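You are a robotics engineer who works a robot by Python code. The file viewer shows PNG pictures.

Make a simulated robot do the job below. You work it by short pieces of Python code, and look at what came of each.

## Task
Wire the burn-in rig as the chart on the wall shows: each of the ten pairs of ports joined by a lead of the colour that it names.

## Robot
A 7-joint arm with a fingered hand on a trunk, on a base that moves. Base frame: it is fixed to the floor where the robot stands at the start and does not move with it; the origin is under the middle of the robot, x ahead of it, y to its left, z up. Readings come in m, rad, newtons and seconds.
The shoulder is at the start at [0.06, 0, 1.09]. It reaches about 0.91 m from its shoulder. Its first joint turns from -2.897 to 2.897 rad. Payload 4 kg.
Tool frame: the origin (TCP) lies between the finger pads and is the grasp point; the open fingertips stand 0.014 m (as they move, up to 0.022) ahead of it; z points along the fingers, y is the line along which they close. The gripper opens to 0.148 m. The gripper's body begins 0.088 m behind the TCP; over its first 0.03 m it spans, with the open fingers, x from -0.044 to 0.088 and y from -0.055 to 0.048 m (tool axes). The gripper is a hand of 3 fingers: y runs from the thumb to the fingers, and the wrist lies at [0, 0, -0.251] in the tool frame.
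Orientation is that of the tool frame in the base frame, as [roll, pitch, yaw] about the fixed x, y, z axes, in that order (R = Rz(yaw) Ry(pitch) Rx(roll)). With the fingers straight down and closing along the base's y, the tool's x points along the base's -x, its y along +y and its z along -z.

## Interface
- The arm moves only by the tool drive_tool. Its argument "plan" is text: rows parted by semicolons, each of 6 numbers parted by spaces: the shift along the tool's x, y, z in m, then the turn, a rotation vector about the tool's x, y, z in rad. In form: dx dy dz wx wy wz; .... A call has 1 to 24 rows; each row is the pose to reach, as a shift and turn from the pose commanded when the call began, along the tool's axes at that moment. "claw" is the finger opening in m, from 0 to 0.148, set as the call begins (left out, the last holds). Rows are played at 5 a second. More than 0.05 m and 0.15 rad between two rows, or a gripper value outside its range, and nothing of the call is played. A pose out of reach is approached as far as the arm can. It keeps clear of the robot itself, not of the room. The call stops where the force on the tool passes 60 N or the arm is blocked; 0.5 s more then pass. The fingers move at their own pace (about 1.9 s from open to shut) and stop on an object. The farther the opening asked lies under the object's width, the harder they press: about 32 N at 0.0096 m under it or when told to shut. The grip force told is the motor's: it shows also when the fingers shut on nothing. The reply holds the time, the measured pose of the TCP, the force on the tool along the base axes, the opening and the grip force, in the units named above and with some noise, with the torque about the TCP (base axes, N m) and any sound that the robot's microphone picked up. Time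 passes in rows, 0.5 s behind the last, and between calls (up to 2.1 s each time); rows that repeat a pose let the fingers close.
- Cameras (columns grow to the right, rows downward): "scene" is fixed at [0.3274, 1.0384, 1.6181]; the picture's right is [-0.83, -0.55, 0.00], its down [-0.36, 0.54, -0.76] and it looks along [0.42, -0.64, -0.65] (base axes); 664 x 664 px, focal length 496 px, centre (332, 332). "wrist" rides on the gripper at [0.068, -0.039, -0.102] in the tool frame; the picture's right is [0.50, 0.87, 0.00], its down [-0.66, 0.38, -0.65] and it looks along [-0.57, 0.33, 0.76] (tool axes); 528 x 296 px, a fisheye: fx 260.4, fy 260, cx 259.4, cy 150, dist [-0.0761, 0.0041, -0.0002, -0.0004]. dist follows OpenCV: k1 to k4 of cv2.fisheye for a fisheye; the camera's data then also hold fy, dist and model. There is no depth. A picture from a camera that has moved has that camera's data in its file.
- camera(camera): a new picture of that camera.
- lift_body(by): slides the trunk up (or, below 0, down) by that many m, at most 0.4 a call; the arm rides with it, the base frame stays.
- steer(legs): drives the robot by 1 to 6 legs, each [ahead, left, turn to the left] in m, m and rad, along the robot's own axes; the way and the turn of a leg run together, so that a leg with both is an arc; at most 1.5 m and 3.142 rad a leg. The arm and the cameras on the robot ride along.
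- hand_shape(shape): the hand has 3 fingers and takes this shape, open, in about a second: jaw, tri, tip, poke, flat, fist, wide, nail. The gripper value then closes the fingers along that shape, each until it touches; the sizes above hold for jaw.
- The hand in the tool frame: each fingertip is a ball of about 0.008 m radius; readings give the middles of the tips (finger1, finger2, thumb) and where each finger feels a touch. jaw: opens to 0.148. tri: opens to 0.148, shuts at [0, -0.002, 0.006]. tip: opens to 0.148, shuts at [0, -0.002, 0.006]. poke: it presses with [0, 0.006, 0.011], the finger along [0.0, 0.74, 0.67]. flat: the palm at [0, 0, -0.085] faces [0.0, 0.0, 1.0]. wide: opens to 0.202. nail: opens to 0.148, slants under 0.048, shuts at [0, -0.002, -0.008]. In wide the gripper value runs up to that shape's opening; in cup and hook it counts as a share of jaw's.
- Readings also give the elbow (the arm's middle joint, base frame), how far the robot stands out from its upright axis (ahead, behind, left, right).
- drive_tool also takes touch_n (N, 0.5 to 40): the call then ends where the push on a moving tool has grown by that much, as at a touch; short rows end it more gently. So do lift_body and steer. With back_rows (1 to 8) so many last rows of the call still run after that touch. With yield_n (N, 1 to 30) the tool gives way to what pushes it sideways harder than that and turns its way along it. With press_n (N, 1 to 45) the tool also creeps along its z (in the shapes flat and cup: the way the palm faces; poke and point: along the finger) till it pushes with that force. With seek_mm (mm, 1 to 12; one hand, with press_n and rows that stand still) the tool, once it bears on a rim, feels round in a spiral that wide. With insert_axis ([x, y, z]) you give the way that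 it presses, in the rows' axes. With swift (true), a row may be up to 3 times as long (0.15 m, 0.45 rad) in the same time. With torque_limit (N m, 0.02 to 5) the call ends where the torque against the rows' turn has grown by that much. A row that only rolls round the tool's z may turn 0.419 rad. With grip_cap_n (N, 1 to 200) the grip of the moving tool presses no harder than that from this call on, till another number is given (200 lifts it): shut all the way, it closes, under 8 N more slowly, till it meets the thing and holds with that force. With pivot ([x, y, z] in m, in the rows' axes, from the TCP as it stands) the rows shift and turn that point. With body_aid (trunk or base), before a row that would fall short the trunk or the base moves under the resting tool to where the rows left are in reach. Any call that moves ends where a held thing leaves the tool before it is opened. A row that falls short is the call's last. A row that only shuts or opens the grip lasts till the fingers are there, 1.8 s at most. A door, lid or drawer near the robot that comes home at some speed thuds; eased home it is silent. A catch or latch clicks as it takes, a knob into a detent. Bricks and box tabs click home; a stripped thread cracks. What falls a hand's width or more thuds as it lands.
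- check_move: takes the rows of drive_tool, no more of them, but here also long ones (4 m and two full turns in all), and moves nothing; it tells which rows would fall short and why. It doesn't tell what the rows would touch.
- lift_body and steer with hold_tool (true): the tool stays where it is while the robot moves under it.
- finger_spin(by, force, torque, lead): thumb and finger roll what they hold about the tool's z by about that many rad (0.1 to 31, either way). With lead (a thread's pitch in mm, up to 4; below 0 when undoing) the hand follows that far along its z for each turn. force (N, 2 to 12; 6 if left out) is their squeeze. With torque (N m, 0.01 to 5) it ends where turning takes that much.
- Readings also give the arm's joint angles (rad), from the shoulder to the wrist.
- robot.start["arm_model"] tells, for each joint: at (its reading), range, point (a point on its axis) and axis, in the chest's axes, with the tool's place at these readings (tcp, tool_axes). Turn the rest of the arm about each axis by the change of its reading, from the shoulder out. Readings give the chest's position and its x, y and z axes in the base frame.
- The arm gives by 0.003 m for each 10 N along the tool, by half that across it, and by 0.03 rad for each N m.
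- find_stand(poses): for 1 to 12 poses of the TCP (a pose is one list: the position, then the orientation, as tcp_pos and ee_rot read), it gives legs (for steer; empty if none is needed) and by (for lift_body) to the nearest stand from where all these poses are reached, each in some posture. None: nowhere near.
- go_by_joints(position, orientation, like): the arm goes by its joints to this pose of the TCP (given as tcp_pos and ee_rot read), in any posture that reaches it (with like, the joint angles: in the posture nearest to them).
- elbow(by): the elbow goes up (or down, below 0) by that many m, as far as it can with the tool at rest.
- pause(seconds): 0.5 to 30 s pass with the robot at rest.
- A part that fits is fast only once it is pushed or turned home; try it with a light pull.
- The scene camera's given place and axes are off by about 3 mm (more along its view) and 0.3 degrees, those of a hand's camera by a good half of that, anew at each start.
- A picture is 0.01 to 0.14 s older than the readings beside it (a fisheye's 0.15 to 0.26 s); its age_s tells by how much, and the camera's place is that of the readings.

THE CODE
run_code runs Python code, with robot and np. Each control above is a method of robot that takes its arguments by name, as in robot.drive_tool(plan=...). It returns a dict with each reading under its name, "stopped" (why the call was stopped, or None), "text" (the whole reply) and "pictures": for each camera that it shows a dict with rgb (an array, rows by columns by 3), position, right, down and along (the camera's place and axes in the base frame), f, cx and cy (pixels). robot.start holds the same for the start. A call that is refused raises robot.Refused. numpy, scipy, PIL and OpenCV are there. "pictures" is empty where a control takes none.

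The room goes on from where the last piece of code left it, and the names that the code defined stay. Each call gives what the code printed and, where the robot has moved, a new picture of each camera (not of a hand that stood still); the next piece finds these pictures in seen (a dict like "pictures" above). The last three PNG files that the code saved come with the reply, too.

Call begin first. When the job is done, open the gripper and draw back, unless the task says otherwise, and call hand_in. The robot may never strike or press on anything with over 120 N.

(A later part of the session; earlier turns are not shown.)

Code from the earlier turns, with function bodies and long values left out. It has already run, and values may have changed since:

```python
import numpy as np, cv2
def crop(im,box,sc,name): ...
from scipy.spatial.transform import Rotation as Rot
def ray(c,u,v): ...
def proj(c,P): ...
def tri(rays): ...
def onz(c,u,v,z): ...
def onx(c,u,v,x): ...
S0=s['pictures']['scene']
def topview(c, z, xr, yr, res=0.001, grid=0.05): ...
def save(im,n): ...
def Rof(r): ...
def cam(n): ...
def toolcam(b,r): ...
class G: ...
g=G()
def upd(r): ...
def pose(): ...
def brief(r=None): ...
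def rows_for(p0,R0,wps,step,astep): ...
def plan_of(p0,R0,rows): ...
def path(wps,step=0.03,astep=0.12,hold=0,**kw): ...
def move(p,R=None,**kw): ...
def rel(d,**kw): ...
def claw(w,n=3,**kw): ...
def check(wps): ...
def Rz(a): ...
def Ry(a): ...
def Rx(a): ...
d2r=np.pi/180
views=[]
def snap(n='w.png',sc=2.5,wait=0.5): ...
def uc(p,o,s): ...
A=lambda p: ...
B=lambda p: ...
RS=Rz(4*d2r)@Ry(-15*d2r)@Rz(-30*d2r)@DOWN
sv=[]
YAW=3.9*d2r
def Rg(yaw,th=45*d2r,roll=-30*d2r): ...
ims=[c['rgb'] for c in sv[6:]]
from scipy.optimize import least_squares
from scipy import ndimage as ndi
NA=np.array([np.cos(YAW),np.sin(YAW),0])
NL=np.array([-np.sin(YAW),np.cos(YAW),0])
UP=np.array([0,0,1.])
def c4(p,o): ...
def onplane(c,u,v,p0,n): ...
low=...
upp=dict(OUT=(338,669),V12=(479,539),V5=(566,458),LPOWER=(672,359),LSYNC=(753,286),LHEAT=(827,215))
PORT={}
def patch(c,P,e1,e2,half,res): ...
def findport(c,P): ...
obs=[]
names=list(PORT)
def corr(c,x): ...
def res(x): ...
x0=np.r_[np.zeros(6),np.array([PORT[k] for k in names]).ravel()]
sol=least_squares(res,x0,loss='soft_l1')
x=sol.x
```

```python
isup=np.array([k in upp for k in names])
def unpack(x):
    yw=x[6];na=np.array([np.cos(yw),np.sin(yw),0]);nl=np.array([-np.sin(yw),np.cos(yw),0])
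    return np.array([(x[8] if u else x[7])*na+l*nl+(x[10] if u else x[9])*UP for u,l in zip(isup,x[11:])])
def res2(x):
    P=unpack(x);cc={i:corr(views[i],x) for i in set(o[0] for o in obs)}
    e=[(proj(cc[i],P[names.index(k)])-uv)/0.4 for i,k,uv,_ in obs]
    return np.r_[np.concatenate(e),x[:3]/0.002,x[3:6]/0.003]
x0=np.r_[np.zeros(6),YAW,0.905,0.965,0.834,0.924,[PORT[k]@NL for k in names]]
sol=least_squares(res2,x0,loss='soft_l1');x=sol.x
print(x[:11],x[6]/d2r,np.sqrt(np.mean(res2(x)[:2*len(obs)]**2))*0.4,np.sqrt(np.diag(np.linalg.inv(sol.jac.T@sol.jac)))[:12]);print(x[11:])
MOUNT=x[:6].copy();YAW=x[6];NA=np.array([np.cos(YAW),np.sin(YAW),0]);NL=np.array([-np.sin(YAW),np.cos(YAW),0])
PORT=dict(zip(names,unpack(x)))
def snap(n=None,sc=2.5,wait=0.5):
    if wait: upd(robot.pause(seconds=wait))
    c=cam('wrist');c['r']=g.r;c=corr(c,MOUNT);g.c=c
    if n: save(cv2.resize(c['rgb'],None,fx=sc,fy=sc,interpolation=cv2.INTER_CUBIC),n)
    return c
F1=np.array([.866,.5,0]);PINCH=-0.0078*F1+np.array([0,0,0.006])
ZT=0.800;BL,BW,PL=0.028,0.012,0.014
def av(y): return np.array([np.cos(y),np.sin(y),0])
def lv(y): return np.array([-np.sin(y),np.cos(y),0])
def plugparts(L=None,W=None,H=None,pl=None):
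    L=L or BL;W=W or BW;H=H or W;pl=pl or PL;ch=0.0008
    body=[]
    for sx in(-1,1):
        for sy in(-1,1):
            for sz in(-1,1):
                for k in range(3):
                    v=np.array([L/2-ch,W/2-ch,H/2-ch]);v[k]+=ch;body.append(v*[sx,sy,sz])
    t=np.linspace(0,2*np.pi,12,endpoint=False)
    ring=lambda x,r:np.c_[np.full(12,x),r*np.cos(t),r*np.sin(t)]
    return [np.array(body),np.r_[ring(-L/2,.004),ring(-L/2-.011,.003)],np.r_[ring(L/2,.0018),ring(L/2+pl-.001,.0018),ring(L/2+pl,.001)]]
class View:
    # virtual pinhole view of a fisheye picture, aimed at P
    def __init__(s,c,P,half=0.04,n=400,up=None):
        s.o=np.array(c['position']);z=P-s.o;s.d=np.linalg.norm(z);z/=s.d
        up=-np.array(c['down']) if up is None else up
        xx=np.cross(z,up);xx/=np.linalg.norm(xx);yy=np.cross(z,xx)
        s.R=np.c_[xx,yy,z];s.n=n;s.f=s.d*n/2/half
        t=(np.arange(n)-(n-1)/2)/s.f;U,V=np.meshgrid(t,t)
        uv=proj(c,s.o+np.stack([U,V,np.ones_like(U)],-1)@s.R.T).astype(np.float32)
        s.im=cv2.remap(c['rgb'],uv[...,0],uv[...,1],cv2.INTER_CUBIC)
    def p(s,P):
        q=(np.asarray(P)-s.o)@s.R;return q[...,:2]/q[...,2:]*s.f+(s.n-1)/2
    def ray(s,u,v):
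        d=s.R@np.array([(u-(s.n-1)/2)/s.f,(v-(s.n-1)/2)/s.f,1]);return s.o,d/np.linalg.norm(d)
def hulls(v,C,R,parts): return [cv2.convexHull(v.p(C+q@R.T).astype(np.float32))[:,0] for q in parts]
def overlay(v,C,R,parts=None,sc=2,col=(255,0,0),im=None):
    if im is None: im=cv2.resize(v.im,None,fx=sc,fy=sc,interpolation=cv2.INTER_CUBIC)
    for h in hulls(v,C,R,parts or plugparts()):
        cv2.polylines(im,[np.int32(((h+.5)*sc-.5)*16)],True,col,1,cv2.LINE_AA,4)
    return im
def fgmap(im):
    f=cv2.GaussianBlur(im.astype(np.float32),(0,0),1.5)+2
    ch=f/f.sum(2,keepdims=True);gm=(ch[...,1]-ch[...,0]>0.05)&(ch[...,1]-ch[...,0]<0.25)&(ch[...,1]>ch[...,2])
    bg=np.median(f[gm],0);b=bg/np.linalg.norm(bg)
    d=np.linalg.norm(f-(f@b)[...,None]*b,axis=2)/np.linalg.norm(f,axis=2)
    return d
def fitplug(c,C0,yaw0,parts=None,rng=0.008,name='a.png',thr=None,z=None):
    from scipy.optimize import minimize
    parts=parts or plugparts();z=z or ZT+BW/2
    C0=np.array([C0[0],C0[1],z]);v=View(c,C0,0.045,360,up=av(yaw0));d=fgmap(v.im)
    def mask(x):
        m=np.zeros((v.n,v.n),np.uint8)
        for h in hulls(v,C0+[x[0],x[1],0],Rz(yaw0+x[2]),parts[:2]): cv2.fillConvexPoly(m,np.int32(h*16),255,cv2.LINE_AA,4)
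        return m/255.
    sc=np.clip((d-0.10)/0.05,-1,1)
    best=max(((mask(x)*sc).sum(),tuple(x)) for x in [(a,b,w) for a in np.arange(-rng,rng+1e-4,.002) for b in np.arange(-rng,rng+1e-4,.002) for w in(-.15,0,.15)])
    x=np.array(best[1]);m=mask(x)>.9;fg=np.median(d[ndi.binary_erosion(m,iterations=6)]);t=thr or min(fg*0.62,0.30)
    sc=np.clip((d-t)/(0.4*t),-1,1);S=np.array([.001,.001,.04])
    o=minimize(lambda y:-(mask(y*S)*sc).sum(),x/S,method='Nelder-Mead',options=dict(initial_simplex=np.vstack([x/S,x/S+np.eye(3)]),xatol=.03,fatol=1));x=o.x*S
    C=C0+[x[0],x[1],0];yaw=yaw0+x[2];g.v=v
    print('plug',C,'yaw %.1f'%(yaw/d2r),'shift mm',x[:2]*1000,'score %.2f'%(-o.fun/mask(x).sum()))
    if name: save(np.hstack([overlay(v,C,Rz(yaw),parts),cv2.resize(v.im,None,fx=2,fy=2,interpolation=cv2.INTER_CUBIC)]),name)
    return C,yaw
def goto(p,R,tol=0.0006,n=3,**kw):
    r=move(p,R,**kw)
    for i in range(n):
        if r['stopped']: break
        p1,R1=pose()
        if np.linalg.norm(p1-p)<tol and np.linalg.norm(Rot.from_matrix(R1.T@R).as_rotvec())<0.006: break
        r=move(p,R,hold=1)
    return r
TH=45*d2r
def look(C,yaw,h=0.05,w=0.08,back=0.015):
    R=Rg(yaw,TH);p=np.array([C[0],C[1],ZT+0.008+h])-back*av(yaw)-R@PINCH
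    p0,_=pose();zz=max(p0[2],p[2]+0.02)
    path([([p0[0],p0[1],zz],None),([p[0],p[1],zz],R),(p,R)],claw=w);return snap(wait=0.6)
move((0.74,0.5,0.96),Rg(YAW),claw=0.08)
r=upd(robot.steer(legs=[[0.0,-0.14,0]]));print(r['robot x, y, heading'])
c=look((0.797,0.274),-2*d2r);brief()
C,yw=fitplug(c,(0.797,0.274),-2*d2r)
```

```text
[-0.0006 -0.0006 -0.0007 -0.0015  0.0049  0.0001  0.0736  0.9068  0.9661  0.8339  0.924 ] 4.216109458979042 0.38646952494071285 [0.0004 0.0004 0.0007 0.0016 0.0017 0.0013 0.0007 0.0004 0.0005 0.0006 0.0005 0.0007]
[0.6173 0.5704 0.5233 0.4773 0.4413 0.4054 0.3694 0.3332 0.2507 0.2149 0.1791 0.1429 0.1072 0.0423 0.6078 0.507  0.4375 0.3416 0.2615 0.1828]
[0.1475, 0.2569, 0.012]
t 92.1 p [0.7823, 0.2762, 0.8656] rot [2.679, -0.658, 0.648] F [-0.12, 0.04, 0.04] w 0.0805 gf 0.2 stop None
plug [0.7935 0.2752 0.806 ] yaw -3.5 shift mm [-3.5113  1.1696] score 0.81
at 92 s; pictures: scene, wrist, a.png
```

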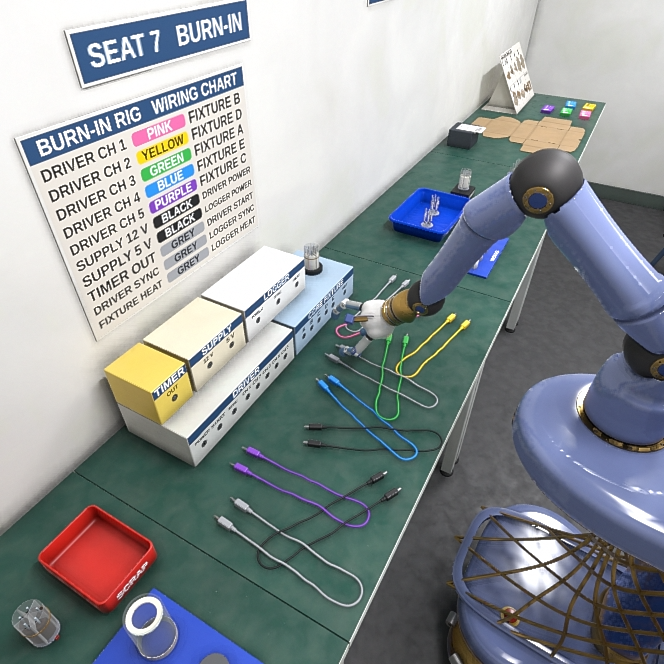

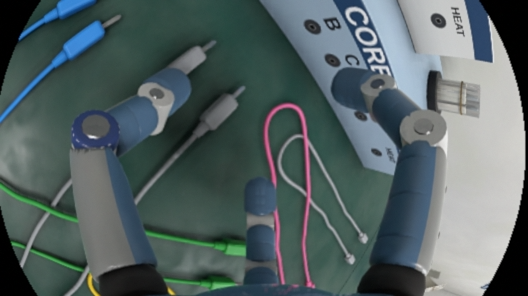

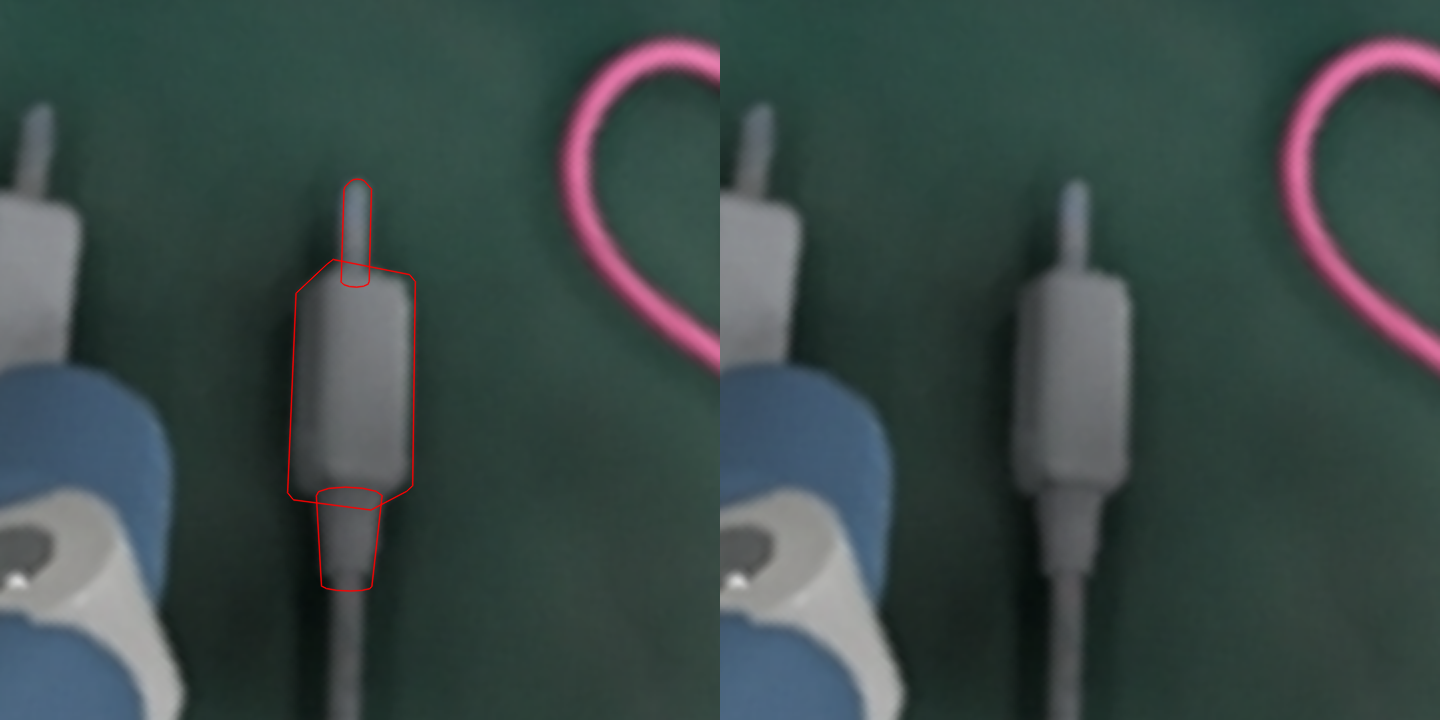

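```python
BL=0.027;BW=0.0115
C,yw=fitplug(c,C,yw,name=None,rng=0.002)
GB=0.0072
def above(C,yaw,h,gb=None):
    R=Rg(yaw,TH);return np.array([C[0],C[1],ZT+0.008+h])-(gb or GB)*av(yaw)-R@PINCH,R
p,R=above(C,yw,0.02)
goto(p,R,claw=0.022,step=0.015);claw(0.022,4);brief();print(g.r['fingertips'])
c=snap(None,wait=0.3)
goto(*above(C,yw,0.008),step=0.01)
r=move(*above(C,yw,-0.003),step=0.001,touch_n=3);brief();print(r['fingertips'])
c=snap('a.png');brief()
def tips():
    p,R=pose();return p+np.array(g.r['fingertips'])@R.T
print(tips())
```

```text
plug [0.7935 0.2751 0.8058] yaw -3.1 shift mm [ 0.0529 -0.096 ] score 0.89
t 96.0 p [0.7881, 0.2749, 0.8384] rot [2.685, -0.662, 0.634] F [0.15, 0.29, 0.16] w 0.0215 gf 0.0 stop None
[[0.0157, 0.0092, 0.0056], [-0.0158, 0.0096, 0.0055], [0.0006, -0.0192, 0.0057]]
Traceback (most recent call last):
  File "code16", line 9, in <module>
    c=snap(None,wait=0.3)
  File "code15", line 16, in snap
    if wait: upd(robot.pause(seconds=wait))
                 ~~~~~~~~~~~^^^^^^^^^^^^^^
Refused: 0.3 is not a number from 0.5 to 30
at 96 s; pictures: scene, wrist
```

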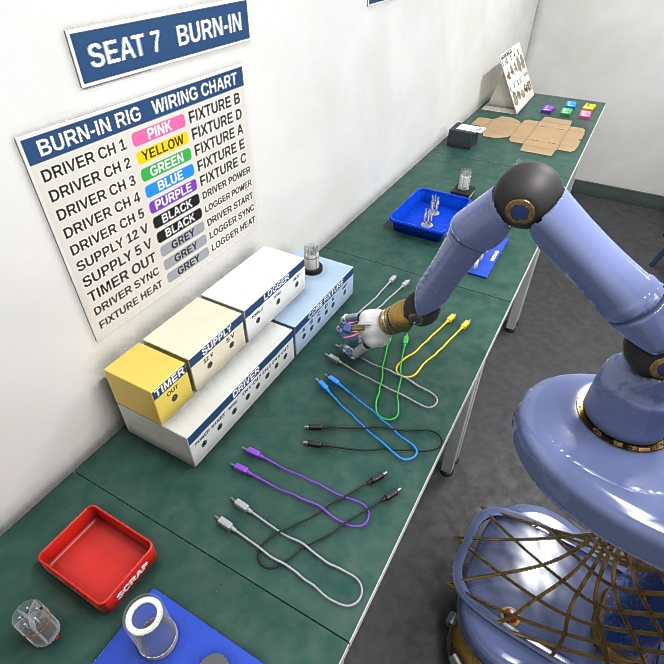

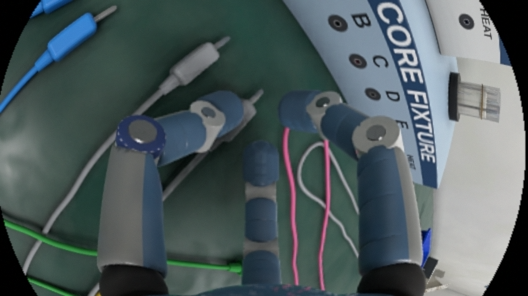

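```python
def tips():
    p,R=pose();return p+np.array(g.r['fingertips'])@R.T
goto(*above(C,yw,0.010),step=0.01);print(tips())
r=move(*above(C,yw,-0.003),step=0.001,touch_n=3);brief();print(r['fingertips'])
c=snap('a.png');brief()
print(tips())
```

```text
[[0.8047 0.2743 0.8373]
 [0.7845 0.2593 0.8183]
 [0.7862 0.2923 0.8181]]
STOPPED stopped in row 10: the force on the tool changed by as much as was asked; the commanded pose now lies on the row's line, as far along as the tool got
t 101.0 p [0.7881, 0.274, 0.8201] rot [2.68, -0.658, 0.632] F [-1.1, 0.0, 2.3] w 0.0215 gf 0.0 stop stopped in row 10: the force on the tool changed by as much as was asked; the commanded pose now lies on the row's line, as far along as the tool got
   > touch: [-, -, [-0.0054, -0.0197, 0.0147]]
   > stopped in row 10: the force on the tool changed by as much as was asked; the commanded pose now lies on the row's line, as far along as the tool got
[[0.0157, 0.0092, 0.0056], [-0.0158, 0.0096, 0.0055], [0.0006, -0.0192, 0.0057]]
t 101.5 p [0.7878, 0.2751, 0.8218] rot [2.68, -0.658, 0.632] F [0.51, 0.13, 2.15] w 0.0211 gf 0.1 stop None
   > touch: [-, -, [-0.0049, -0.0199, 0.0147]]
[[0.8046 0.2741 0.8307]
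 [0.7846 0.259  0.8116]
 [0.7863 0.2921 0.8114]]
at 102 s; pictures: scene, wrist, a.png
```

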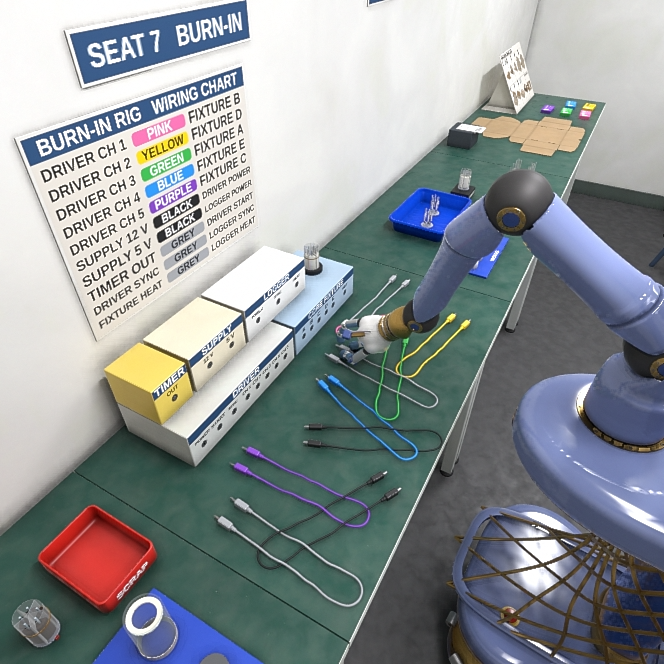

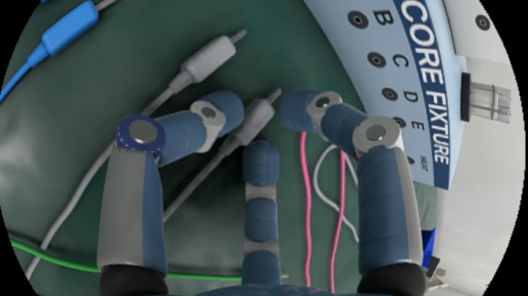

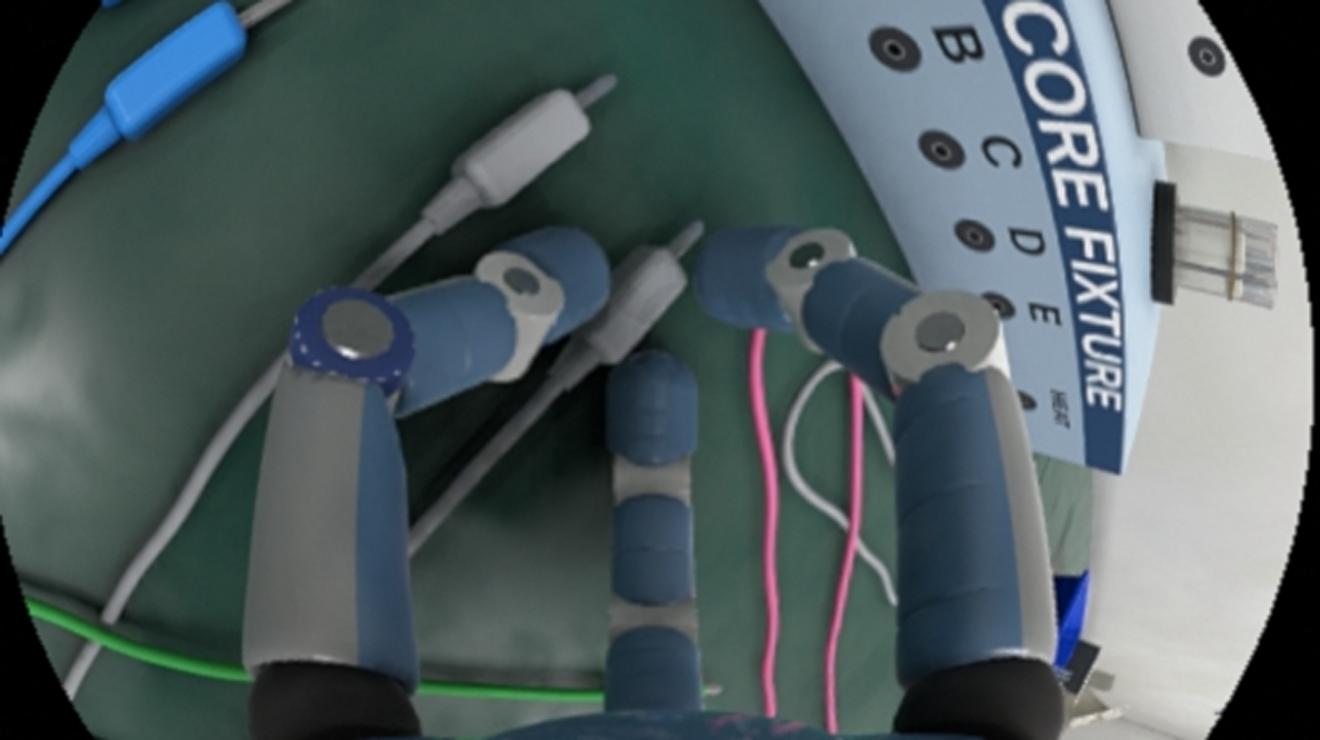

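```python
def tinfo():
    p,R=pose();T=tips();print('tips r',np.hypot(*np.array(g.r['fingertips'])[:,:2].T),'world',T.round(4).tolist())
    t=g.r.get('touch');print('touch',t)
claw(0.017,4);brief();tinfo()
p,R=pose();r=move(p+[0,0,-0.004],Rg(yw),step=0.001,touch_n=3);brief();tinfo()
claw(0.010,6);brief();tinfo()
c=snap('a.png');brief();tinfo()
```

```text
t 103.0 p [0.7872, 0.2745, 0.8198] rot [2.679, -0.659, 0.63] F [0.12, 0.12, 0.38] w 0.0165 gf 1.0 stop None
   > touch: [-, [-0.0092, 0.0006, 0.0057], [-0.0028, -0.01, 0.0061]]
tips r [0.0123 0.0137 0.0156] world [[0.7988, 0.2745, 0.8257], [0.7852, 0.2626, 0.8121], [0.7866, 0.2881, 0.8101]]
touch [None, [-0.0092, 0.0006, 0.0057], [-0.0028, -0.01, 0.0061]]
STOPPED stopped in row 4: the force on the tool changed by as much as was asked; the commanded pose now lies on the row's line, as far along as the tool got
t 104.4 p [0.787, 0.2737, 0.8201] rot [2.682, -0.658, 0.628] F [-0.4, -0.5, 1.7] w 0.0166 gf 1.3 stop stopped in row 4: the force on the tool changed by as much as was asked; the commanded pose now lies on the row's line, as far along as the tool got
   > touch: [-, [-0.0094, 0.0009, 0.0061], [-0.004, -0.0133, 0.0095]]
   > stopped in row 4: the force on the tool changed by as much as was asked; the commanded pose now lies on the row's line, as far along as the tool got
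tips r [0.0154 0.0142 0.0171] world [[0.8014, 0.2728, 0.8275], [0.7852, 0.262, 0.8101], [0.7857, 0.2886, 0.81]]
touch [None, [-0.0094, 0.0009, 0.0061], [-0.004, -0.0133, 0.0095]]
t 106.3 p [0.788, 0.2736, 0.8192] rot [2.679, -0.657, 0.631] F [-0.17, 0.05, 0.77] w 0.0145 gf 9.7 stop None
   > touch: [[-0.0011, 0.0056, 0.0086], [-0.0063, 0.0021, 0.0042], [-0.0023, -0.0088, 0.0051]]
tips r [0.004  0.0114 0.0139] world [[0.7911, 0.2735, 0.8217], [0.7868, 0.263, 0.8139], [0.7877, 0.2857, 0.8104]]
touch [[-0.0011, 0.0056, 0.0086], [-0.0063, 0.0021, 0.0042], [-0.0023, -0.0088, 0.0051]]
t 106.9 p [0.788, 0.2737, 0.8192] rot [2.679, -0.657, 0.631] F [-0.33, 0.02, 0.67] w 0.0135 gf 9.5 stop None
   > touch: [[-0.0019, 0.0048, 0.0092], [-0.0083, 0.0021, 0.0043], [-0.0022, -0.0097, 0.0049]]
tips r [0.0055 0.0114 0.0139] world [[0.7921, 0.273, 0.8228], [0.7868, 0.2631, 0.8139], [0.7877, 0.2858, 0.8104]]
touch [[-0.0019, 0.0048, 0.0092], [-0.0083, 0.0021, 0.0043], [-0.0022, -0.0097, 0.0049]]
at 107 s; pictures: scene, wrist, a.png
```

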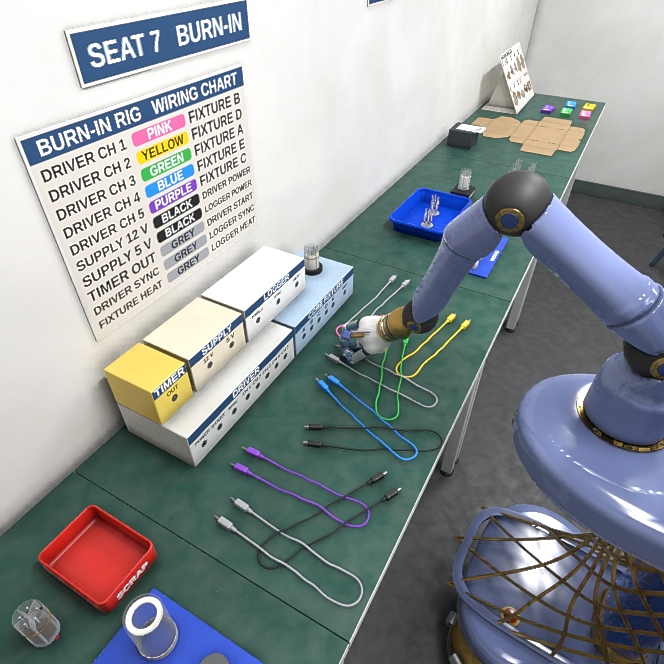

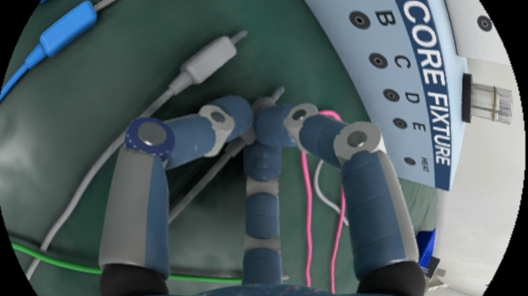

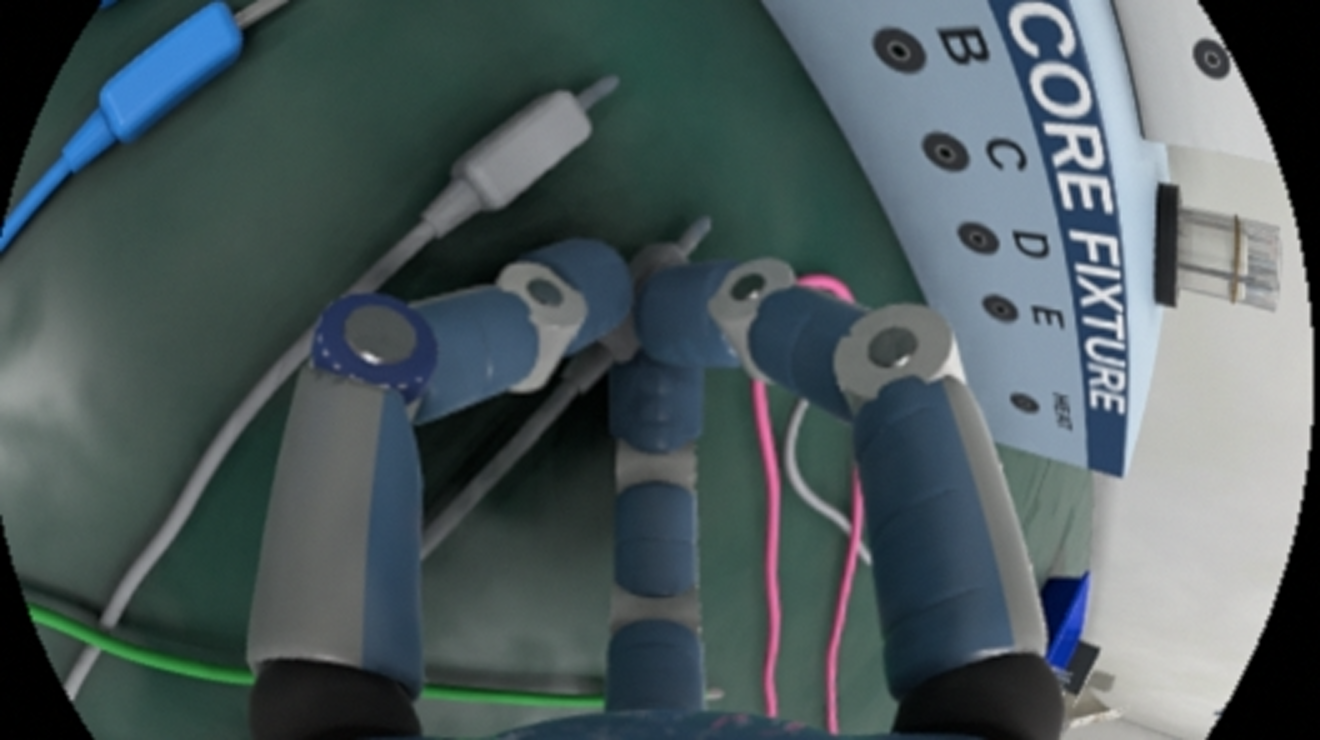

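```python
print(g.r['fingertips'])
r=rel([0,0,0.02],step=0.004);brief();tinfo();print(g.r['fingertips'])
c=snap(None);brief()
p,R=pose();Cg=p+R@PINCH+GB*av(yw)-[0,0,0.003]
v=View(c,Cg,0.04,360,up=av(yw));save(np.hstack([overlay(v,Cg,Rz(yw)),cv2.resize(v.im,None,fx=2,fy=2)]),'a.png')
S=cam('scene');u=proj(S,Cg).astype(int);crop(S['rgb'],(u[0]-50,u[1]-50,u[0]+50,u[1]+40),9,'b.png')
```

```text
[[0.0045, 0.0031, 0.0004], [-0.0089, 0.0071, 0.0033], [0.0001, -0.0139, 0.0056]]
t 108.4 p [0.7881, 0.2738, 0.8381] rot [2.68, -0.657, 0.631] F [-0.2, 0.1, 0.9] w 0.0135 gf 11.4 stop None
   > touch: [[-0.0027, 0.0042, 0.0067], [-0.0086, 0.002, 0.0046], [-0.0023, -0.0087, 0.0051]]
tips r [0.0032 0.012  0.0139] world [[0.7905, 0.2745, 0.8401], [0.787, 0.2632, 0.8308], [0.7878, 0.2859, 0.8293]]
touch [[-0.0027, 0.0042, 0.0067], [-0.0086, 0.002, 0.0046], [-0.0023, -0.0087, 0.0051]]
[[0.0031, 0.0008, 0.0003], [-0.0101, 0.0065, 0.0048], [0.0001, -0.0139, 0.0056]]
t 109.0 p [0.7881, 0.2738, 0.8383] rot [2.68, -0.659, 0.631] F [0.12, -0.1, -0.1] w 0.0145 gf 14.6 stop None
   > touch: [[-0.0022, 0.003, 0.0067], [-0.0078, 0.0023, 0.004], [-0.0023, -0.0095, 0.0048]]
at 109 s; pictures: scene, wrist, a.png, b.png
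```

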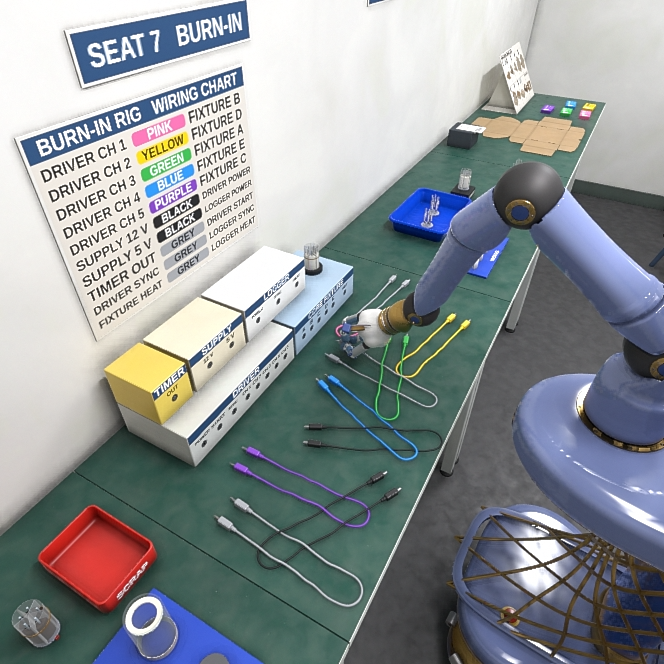

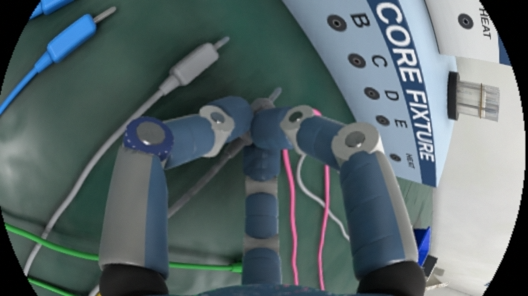

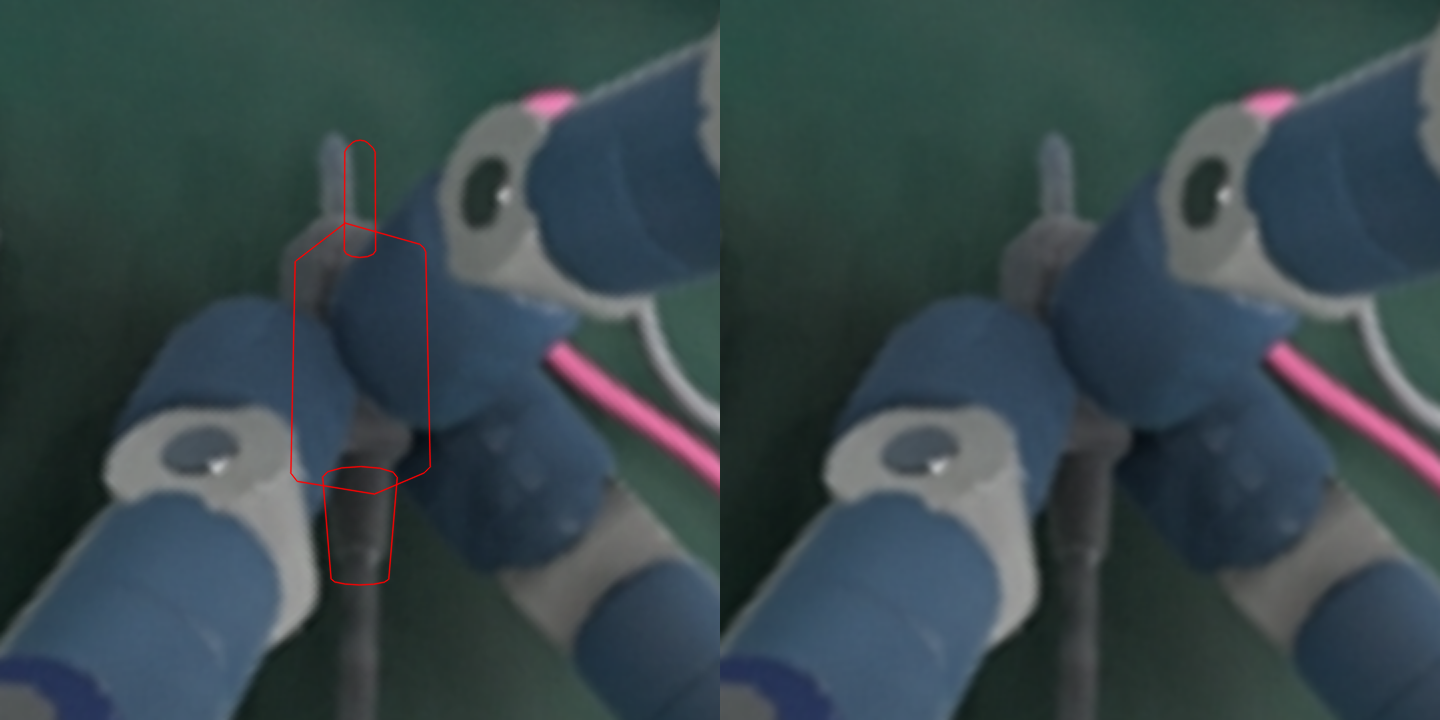

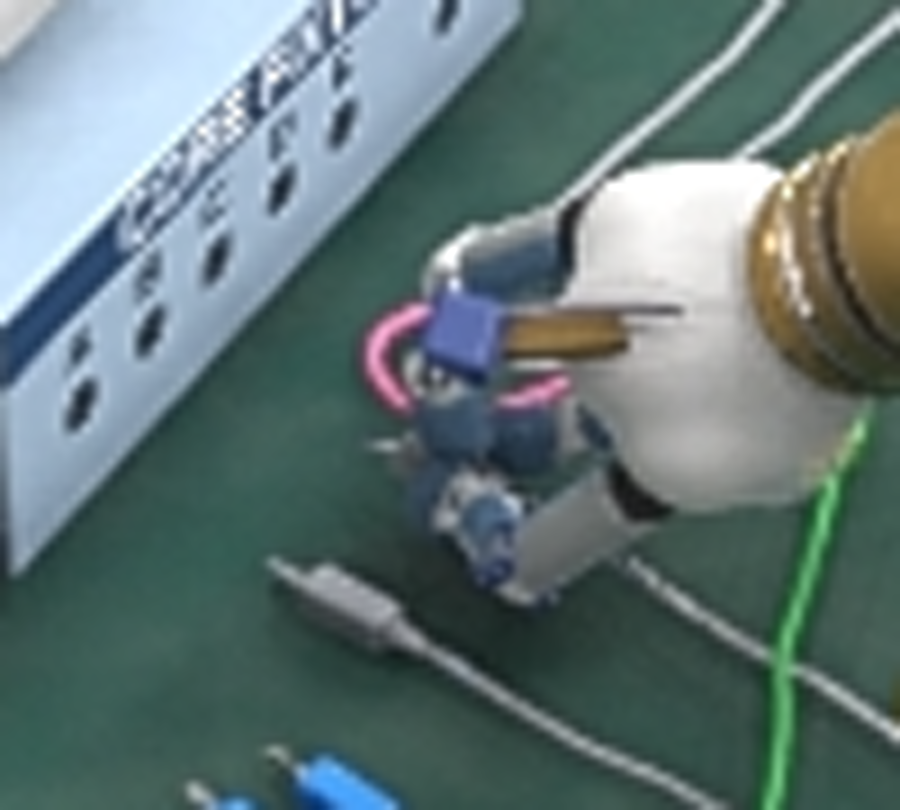

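```python
def closest(o,d,P): return o+d*((P-o)@d)
p,R=pose()
pg=np.array([0.788,0.2737,0.8192]);Rgr=Rot.from_euler('xyz',[2.679,-0.657,0.631]).as_matrix()
tip0=Rgr.T@(C+av(yw)*(BL/2+PL)-pg);ax0=Rgr.T@av(yw)
tipw=closest(*v.ray(334/2-.25,132/2-.25),p+R@tip0);print('tip shift',(tipw-(p+R@tip0))*1000)
tail0=p+R@(tip0-ax0*0.050);tailw=closest(*v.ray(358/2-.25,560/2-.25),tail0);print('tail shift',(tailw-tail0)*1000)
g.tip=R.T@(tipw-p);a=tipw-tailw;g.ax=R.T@a/np.linalg.norm(a);print(g.tip,g.ax,ax0,a)
def align(a,b):
    w=np.cross(a,b);s=np.linalg.norm(w);return Rot.from_rotvec(w/max(s,1e-9)*np.arctan2(s,a@b)).as_matrix()
def atport(k,d,off=(0,0)):
    R=Rg(YAW,TH);R=align(R@g.ax,NA)@R
    return PORT[k]-d*NA+off[0]*NL+off[1]*UP-R@g.tip,R
def tipnow():
    p,R=pose();return p+R@g.tip
def rigc(P,k): 
    q=P-PORT[k];return np.array([q@NA,q@NL,q[2]])*1000
def portview(k,name='a.png',wait=0.5,half=0.035):
    c=snap(None,wait=wait);p,R=pose();t=p+R@g.tip;a=R@g.ax
    v=View(c,PORT[k]-0.012*NA,half,360,up=NA);g.v=v
    Rp=np.c_[a,np.cross(UP,a),np.cross(a,np.cross(UP,a))]
    im=overlay(v,t-a*(BL/2+PL),Rp,plugparts()[1:])
    tt=np.linspace(0,2*np.pi,30);ring=v.p(PORT[k]+0.0074*(np.outer(np.cos(tt),NL)+np.outer(np.sin(tt),UP)))
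    cv2.polylines(im,[np.int32(((ring+.5)*2-.5)*16)],True,(255,255,0),1,cv2.LINE_AA,4)
    q=(v.p(PORT[k])+.5)*2-.5;cv2.circle(im,(int(q[0]),int(q[1])),2,(255,255,0),-1)
    out=np.hstack([im,cv2.resize(v.im,None,fx=2,fy=2,interpolation=cv2.INTER_CUBIC)])
    if name: save(out,name)
    print('tip in port frame (a,l,z) mm',rigc(t,k),'F',np.array(g.r.get('mean force',g.r['contact_force'])))
    return out
def sceneview(P,name='b.png',h=45,sc=9):
    S=cam('scene');u=proj(S,P).astype(int);crop(S['rgb'],(max(u[0]-h,0),max(u[1]-h,0),u[0]+h,u[1]+h),sc,name);return S
p1,R1=atport('HEAT',0.04,(0,0.02))
path([(p+[0,0,0.03],None),(p1,R1)],step=0.015);brief()
goto(*atport('HEAT',0.006),step=0.008);brief();tinfo()
portview('HEAT');sceneview(PORT['HEAT'])
```

```text
tip shift [1.459  1.4211 0.1055]
tail shift [ 0.2646 -1.3776  0.92  ]
[0.0145 0.0047 0.0337] [0.6304 0.3004 0.7158] [0.6132 0.355  0.7056] [ 0.0511  0.0001 -0.0008]
t 112.3 p [0.8248, 0.1012, 0.8674] rot [2.666, -0.665, 0.71] F [0.3, 0.4, 0.1] w 0.0146 gf 14.9 stop None
   > touch: [[-0.0033, 0.0031, 0.0042], [-0.0076, 0.0023, 0.0036], [-0.0013, -0.009, 0.0045]]
t 115.8 p [0.8605, 0.1043, 0.8464] rot [2.67, -0.667, 0.708] F [-0.2, -0.6, 0.8] w 0.0145 gf 14.7 stop None
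   > touch: [[-0.0046, 0.0027, 0.0062], [-0.0084, 0.001, 0.0048], [-0.0025, -0.0085, 0.005]]
tips r [0.0021 0.0118 0.0133] world [[0.8615, 0.1044, 0.8483], [0.8591, 0.0941, 0.8397], [0.8599, 0.1163, 0.8386]]
touch [[-0.0046, 0.0027, 0.0062], [-0.0084, 0.001, 0.0048], [-0.0025, -0.0085, 0.005]]
tip in port frame (a,l,z) mm [-6.3664 -0.2179 -0.4193] F [ 0.2   0.08 -0.12]
at 116 s; pictures: scene, wrist, a.png, b.png
```

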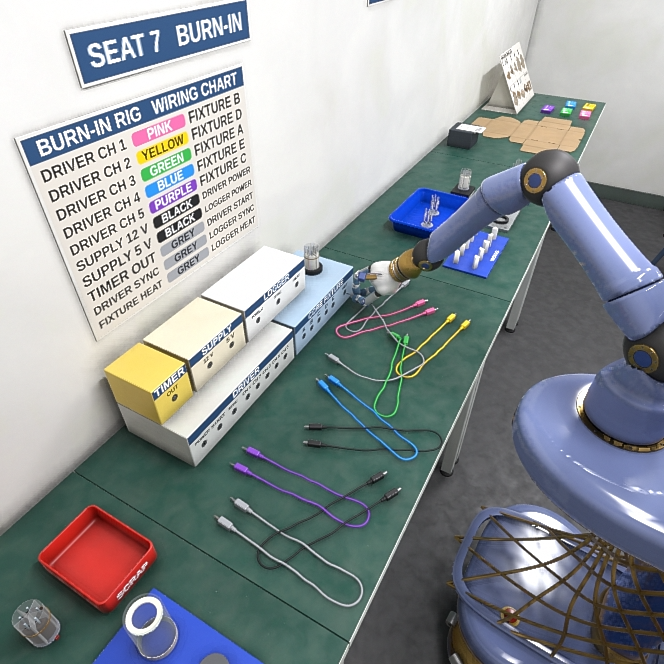

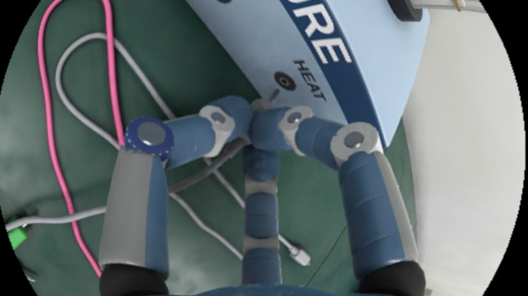

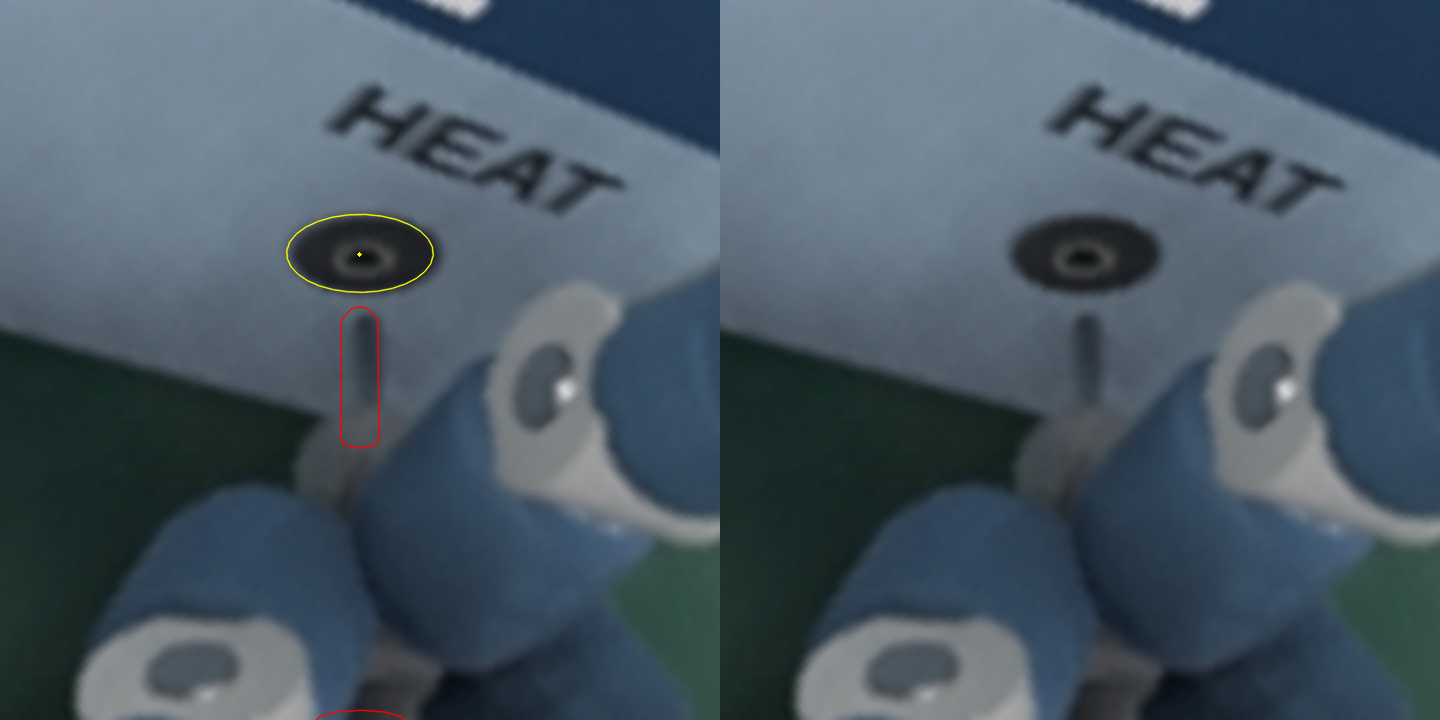

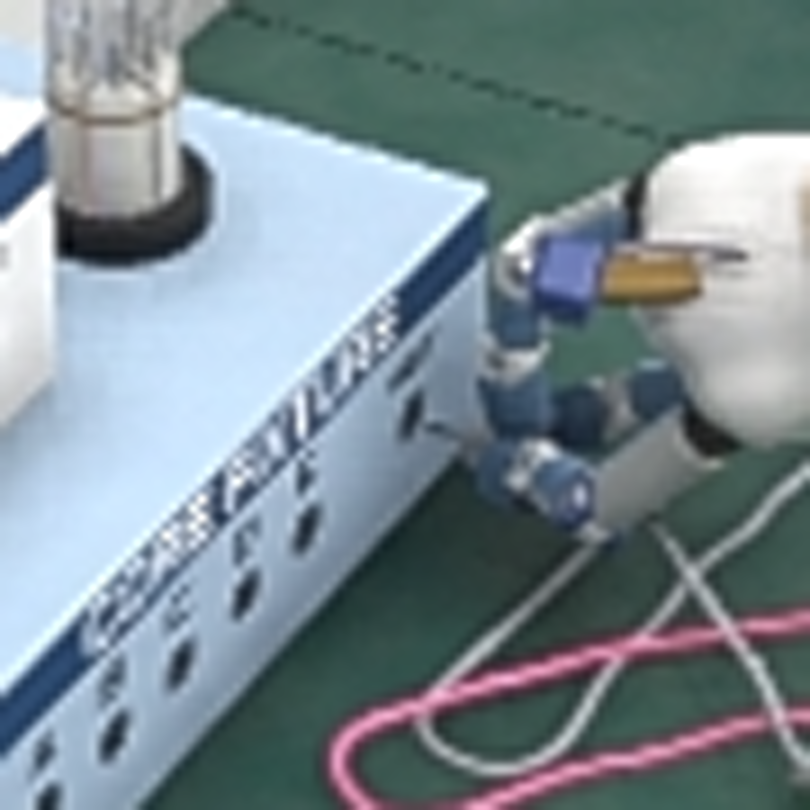

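```python
r=move(*atport('HEAT',-0.008),step=0.001,touch_n=4);brief();tinfo()
portview('HEAT');brief()
```

```text
STOPPED stopped in row 7: the force on the tool changed by as much as was asked; the commanded pose now lies on the row's line, as far along as the tool got
t 118.1 p [0.8647, 0.1039, 0.8479] rot [2.668, -0.674, 0.709] F [-1.9, 0.1, 0.4] w 0.0147 gf 14.3 stop stopped in row 7: the force on the tool changed by as much as was asked; the commanded pose now lies on the row's line, as far along as the tool got
   > touch: [[-0.0032, 0.0022, 0.0067], [-0.008, 0.0021, 0.004], [-0.0015, -0.0087, 0.0052]]
   > stopped in row 7: the force on the tool changed by as much as was asked; the commanded pose now lies on the row's line, as far along as the tool got
tips r [0.0021 0.0118 0.0136] world [[0.8655, 0.1044, 0.85], [0.8634, 0.0937, 0.8411], [0.8634, 0.1154, 0.8389]]
touch [[-0.0032, 0.0022, 0.0067], [-0.008, 0.0021, 0.004], [-0.0015, -0.0087, 0.0052]]
tip in port frame (a,l,z) mm [-2.1228 -0.897   1.412 ] F [-1.74 -0.31  0.72]
t 118.6 p [0.8647, 0.104, 0.848] rot [2.668, -0.674, 0.709] F [-1.74, -0.31, 0.72] w 0.0146 gf 14.7 stop None
   > touch: [[-0.0024, 0.0021, 0.0066], [-0.0082, 0.002, 0.0045], [-0.0017, -0.0093, 0.005]]
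at 119 s; pictures: scene, wrist, a.png
```

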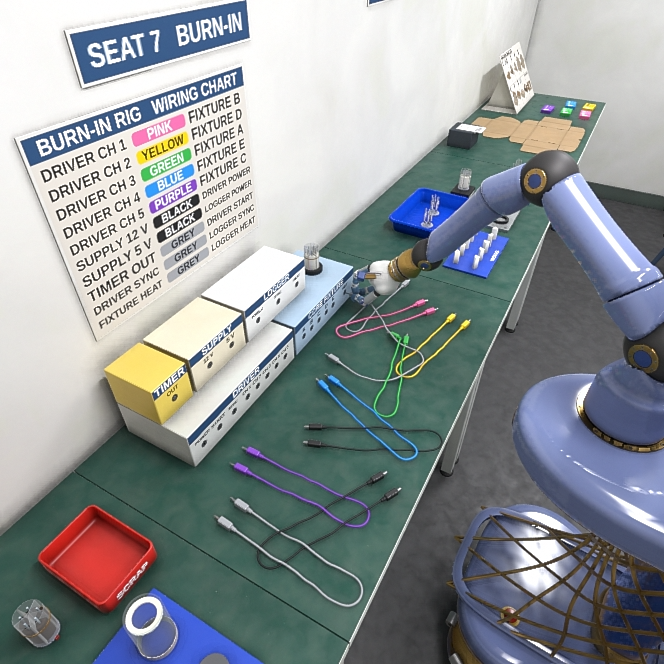

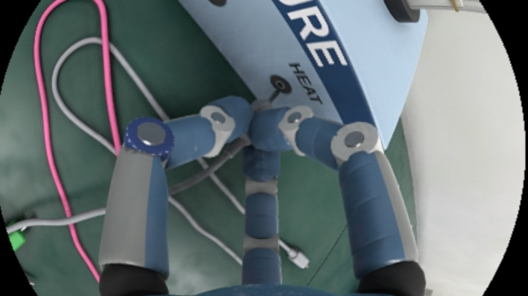

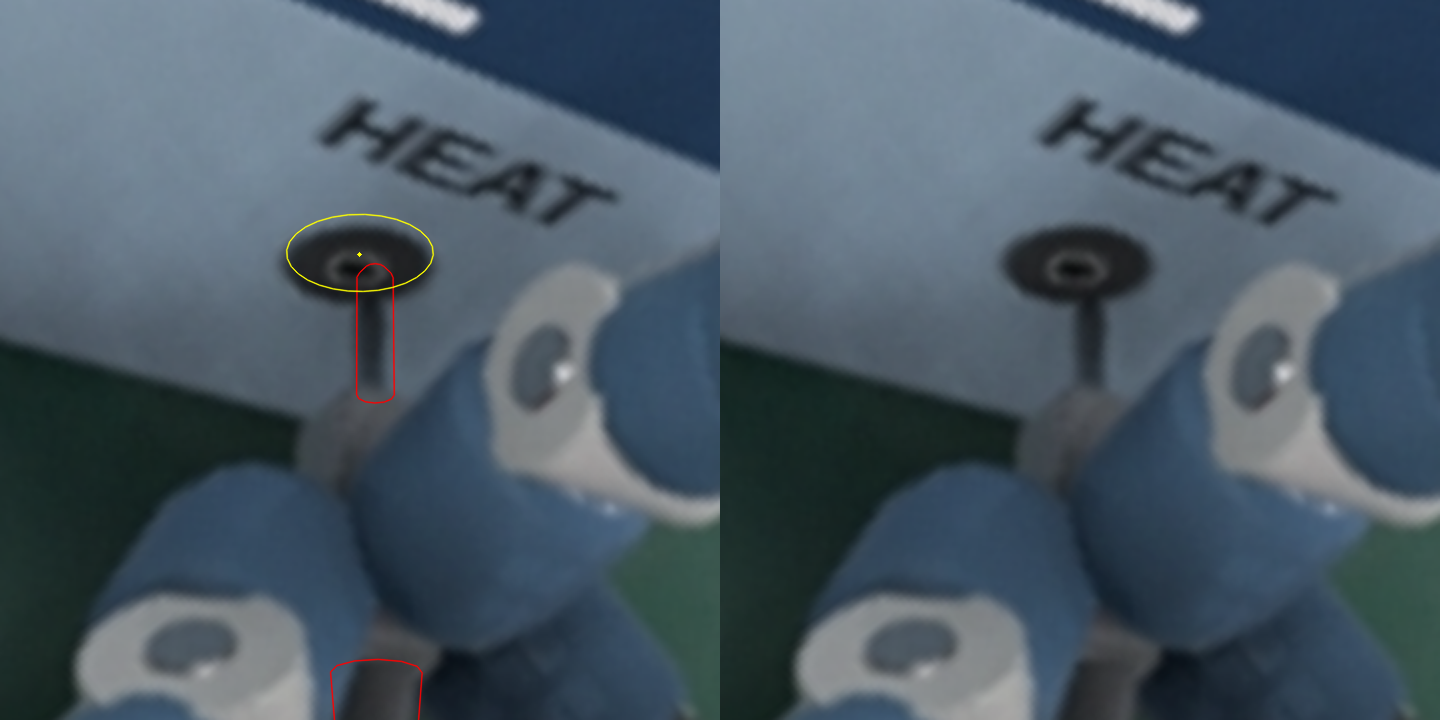

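```python
acc=[];
for i in range(6):
    c=snap(None);acc.append(c['rgb'].astype(float));f=findport(c,PORT['HEAT'])
    print(g.r['tcp_pos'],g.r['ee_rot'],g.r['mean force'],proj(c,PORT['HEAT']),g.r['fingertips'][0])
m=np.mean(acc,0)
e=np.clip((m/110)**0.7*255,0,255).astype(np.uint8)
crop(e,(255,62,305,112),16,'a.png')
```

```text
[0.8648, 0.104, 0.8479] [2.668, -0.674, 0.709] [-1.53, 0.08, 0.35] [281.7446  82.6675] [0.002, 0.0006, -0.0009]
[0.8648, 0.104, 0.8479] [2.668, -0.674, 0.709] [-1.68, -0.26, 0.48] [281.8223  82.7831] [0.002, 0.0006, -0.0009]
[0.8648, 0.104, 0.8479] [2.668, -0.674, 0.709] [-1.23, -0.52, 0.16] [281.7448  82.6811] [0.002, 0.0006, -0.0009]
[0.8648, 0.104, 0.8479] [2.668, -0.674, 0.709] [-1.47, 0.05, 0.28] [281.7448  82.6811] [0.002, 0.0006, -0.0009]
[0.865, 0.1041, 0.8478] [2.668, -0.674, 0.709] [-1.51, -0.16, -0.07] [281.8269  83.2095] [0.0016, 0.0009, 0.0]
[0.8649, 0.1041, 0.8477] [2.668, -0.674, 0.709] [-0.84, 0.24, -0.02] [282.0645  82.9278] [0.0025, 0.0013, 0.0001]
at 122 s; pictures: scene, wrist, a.png
```

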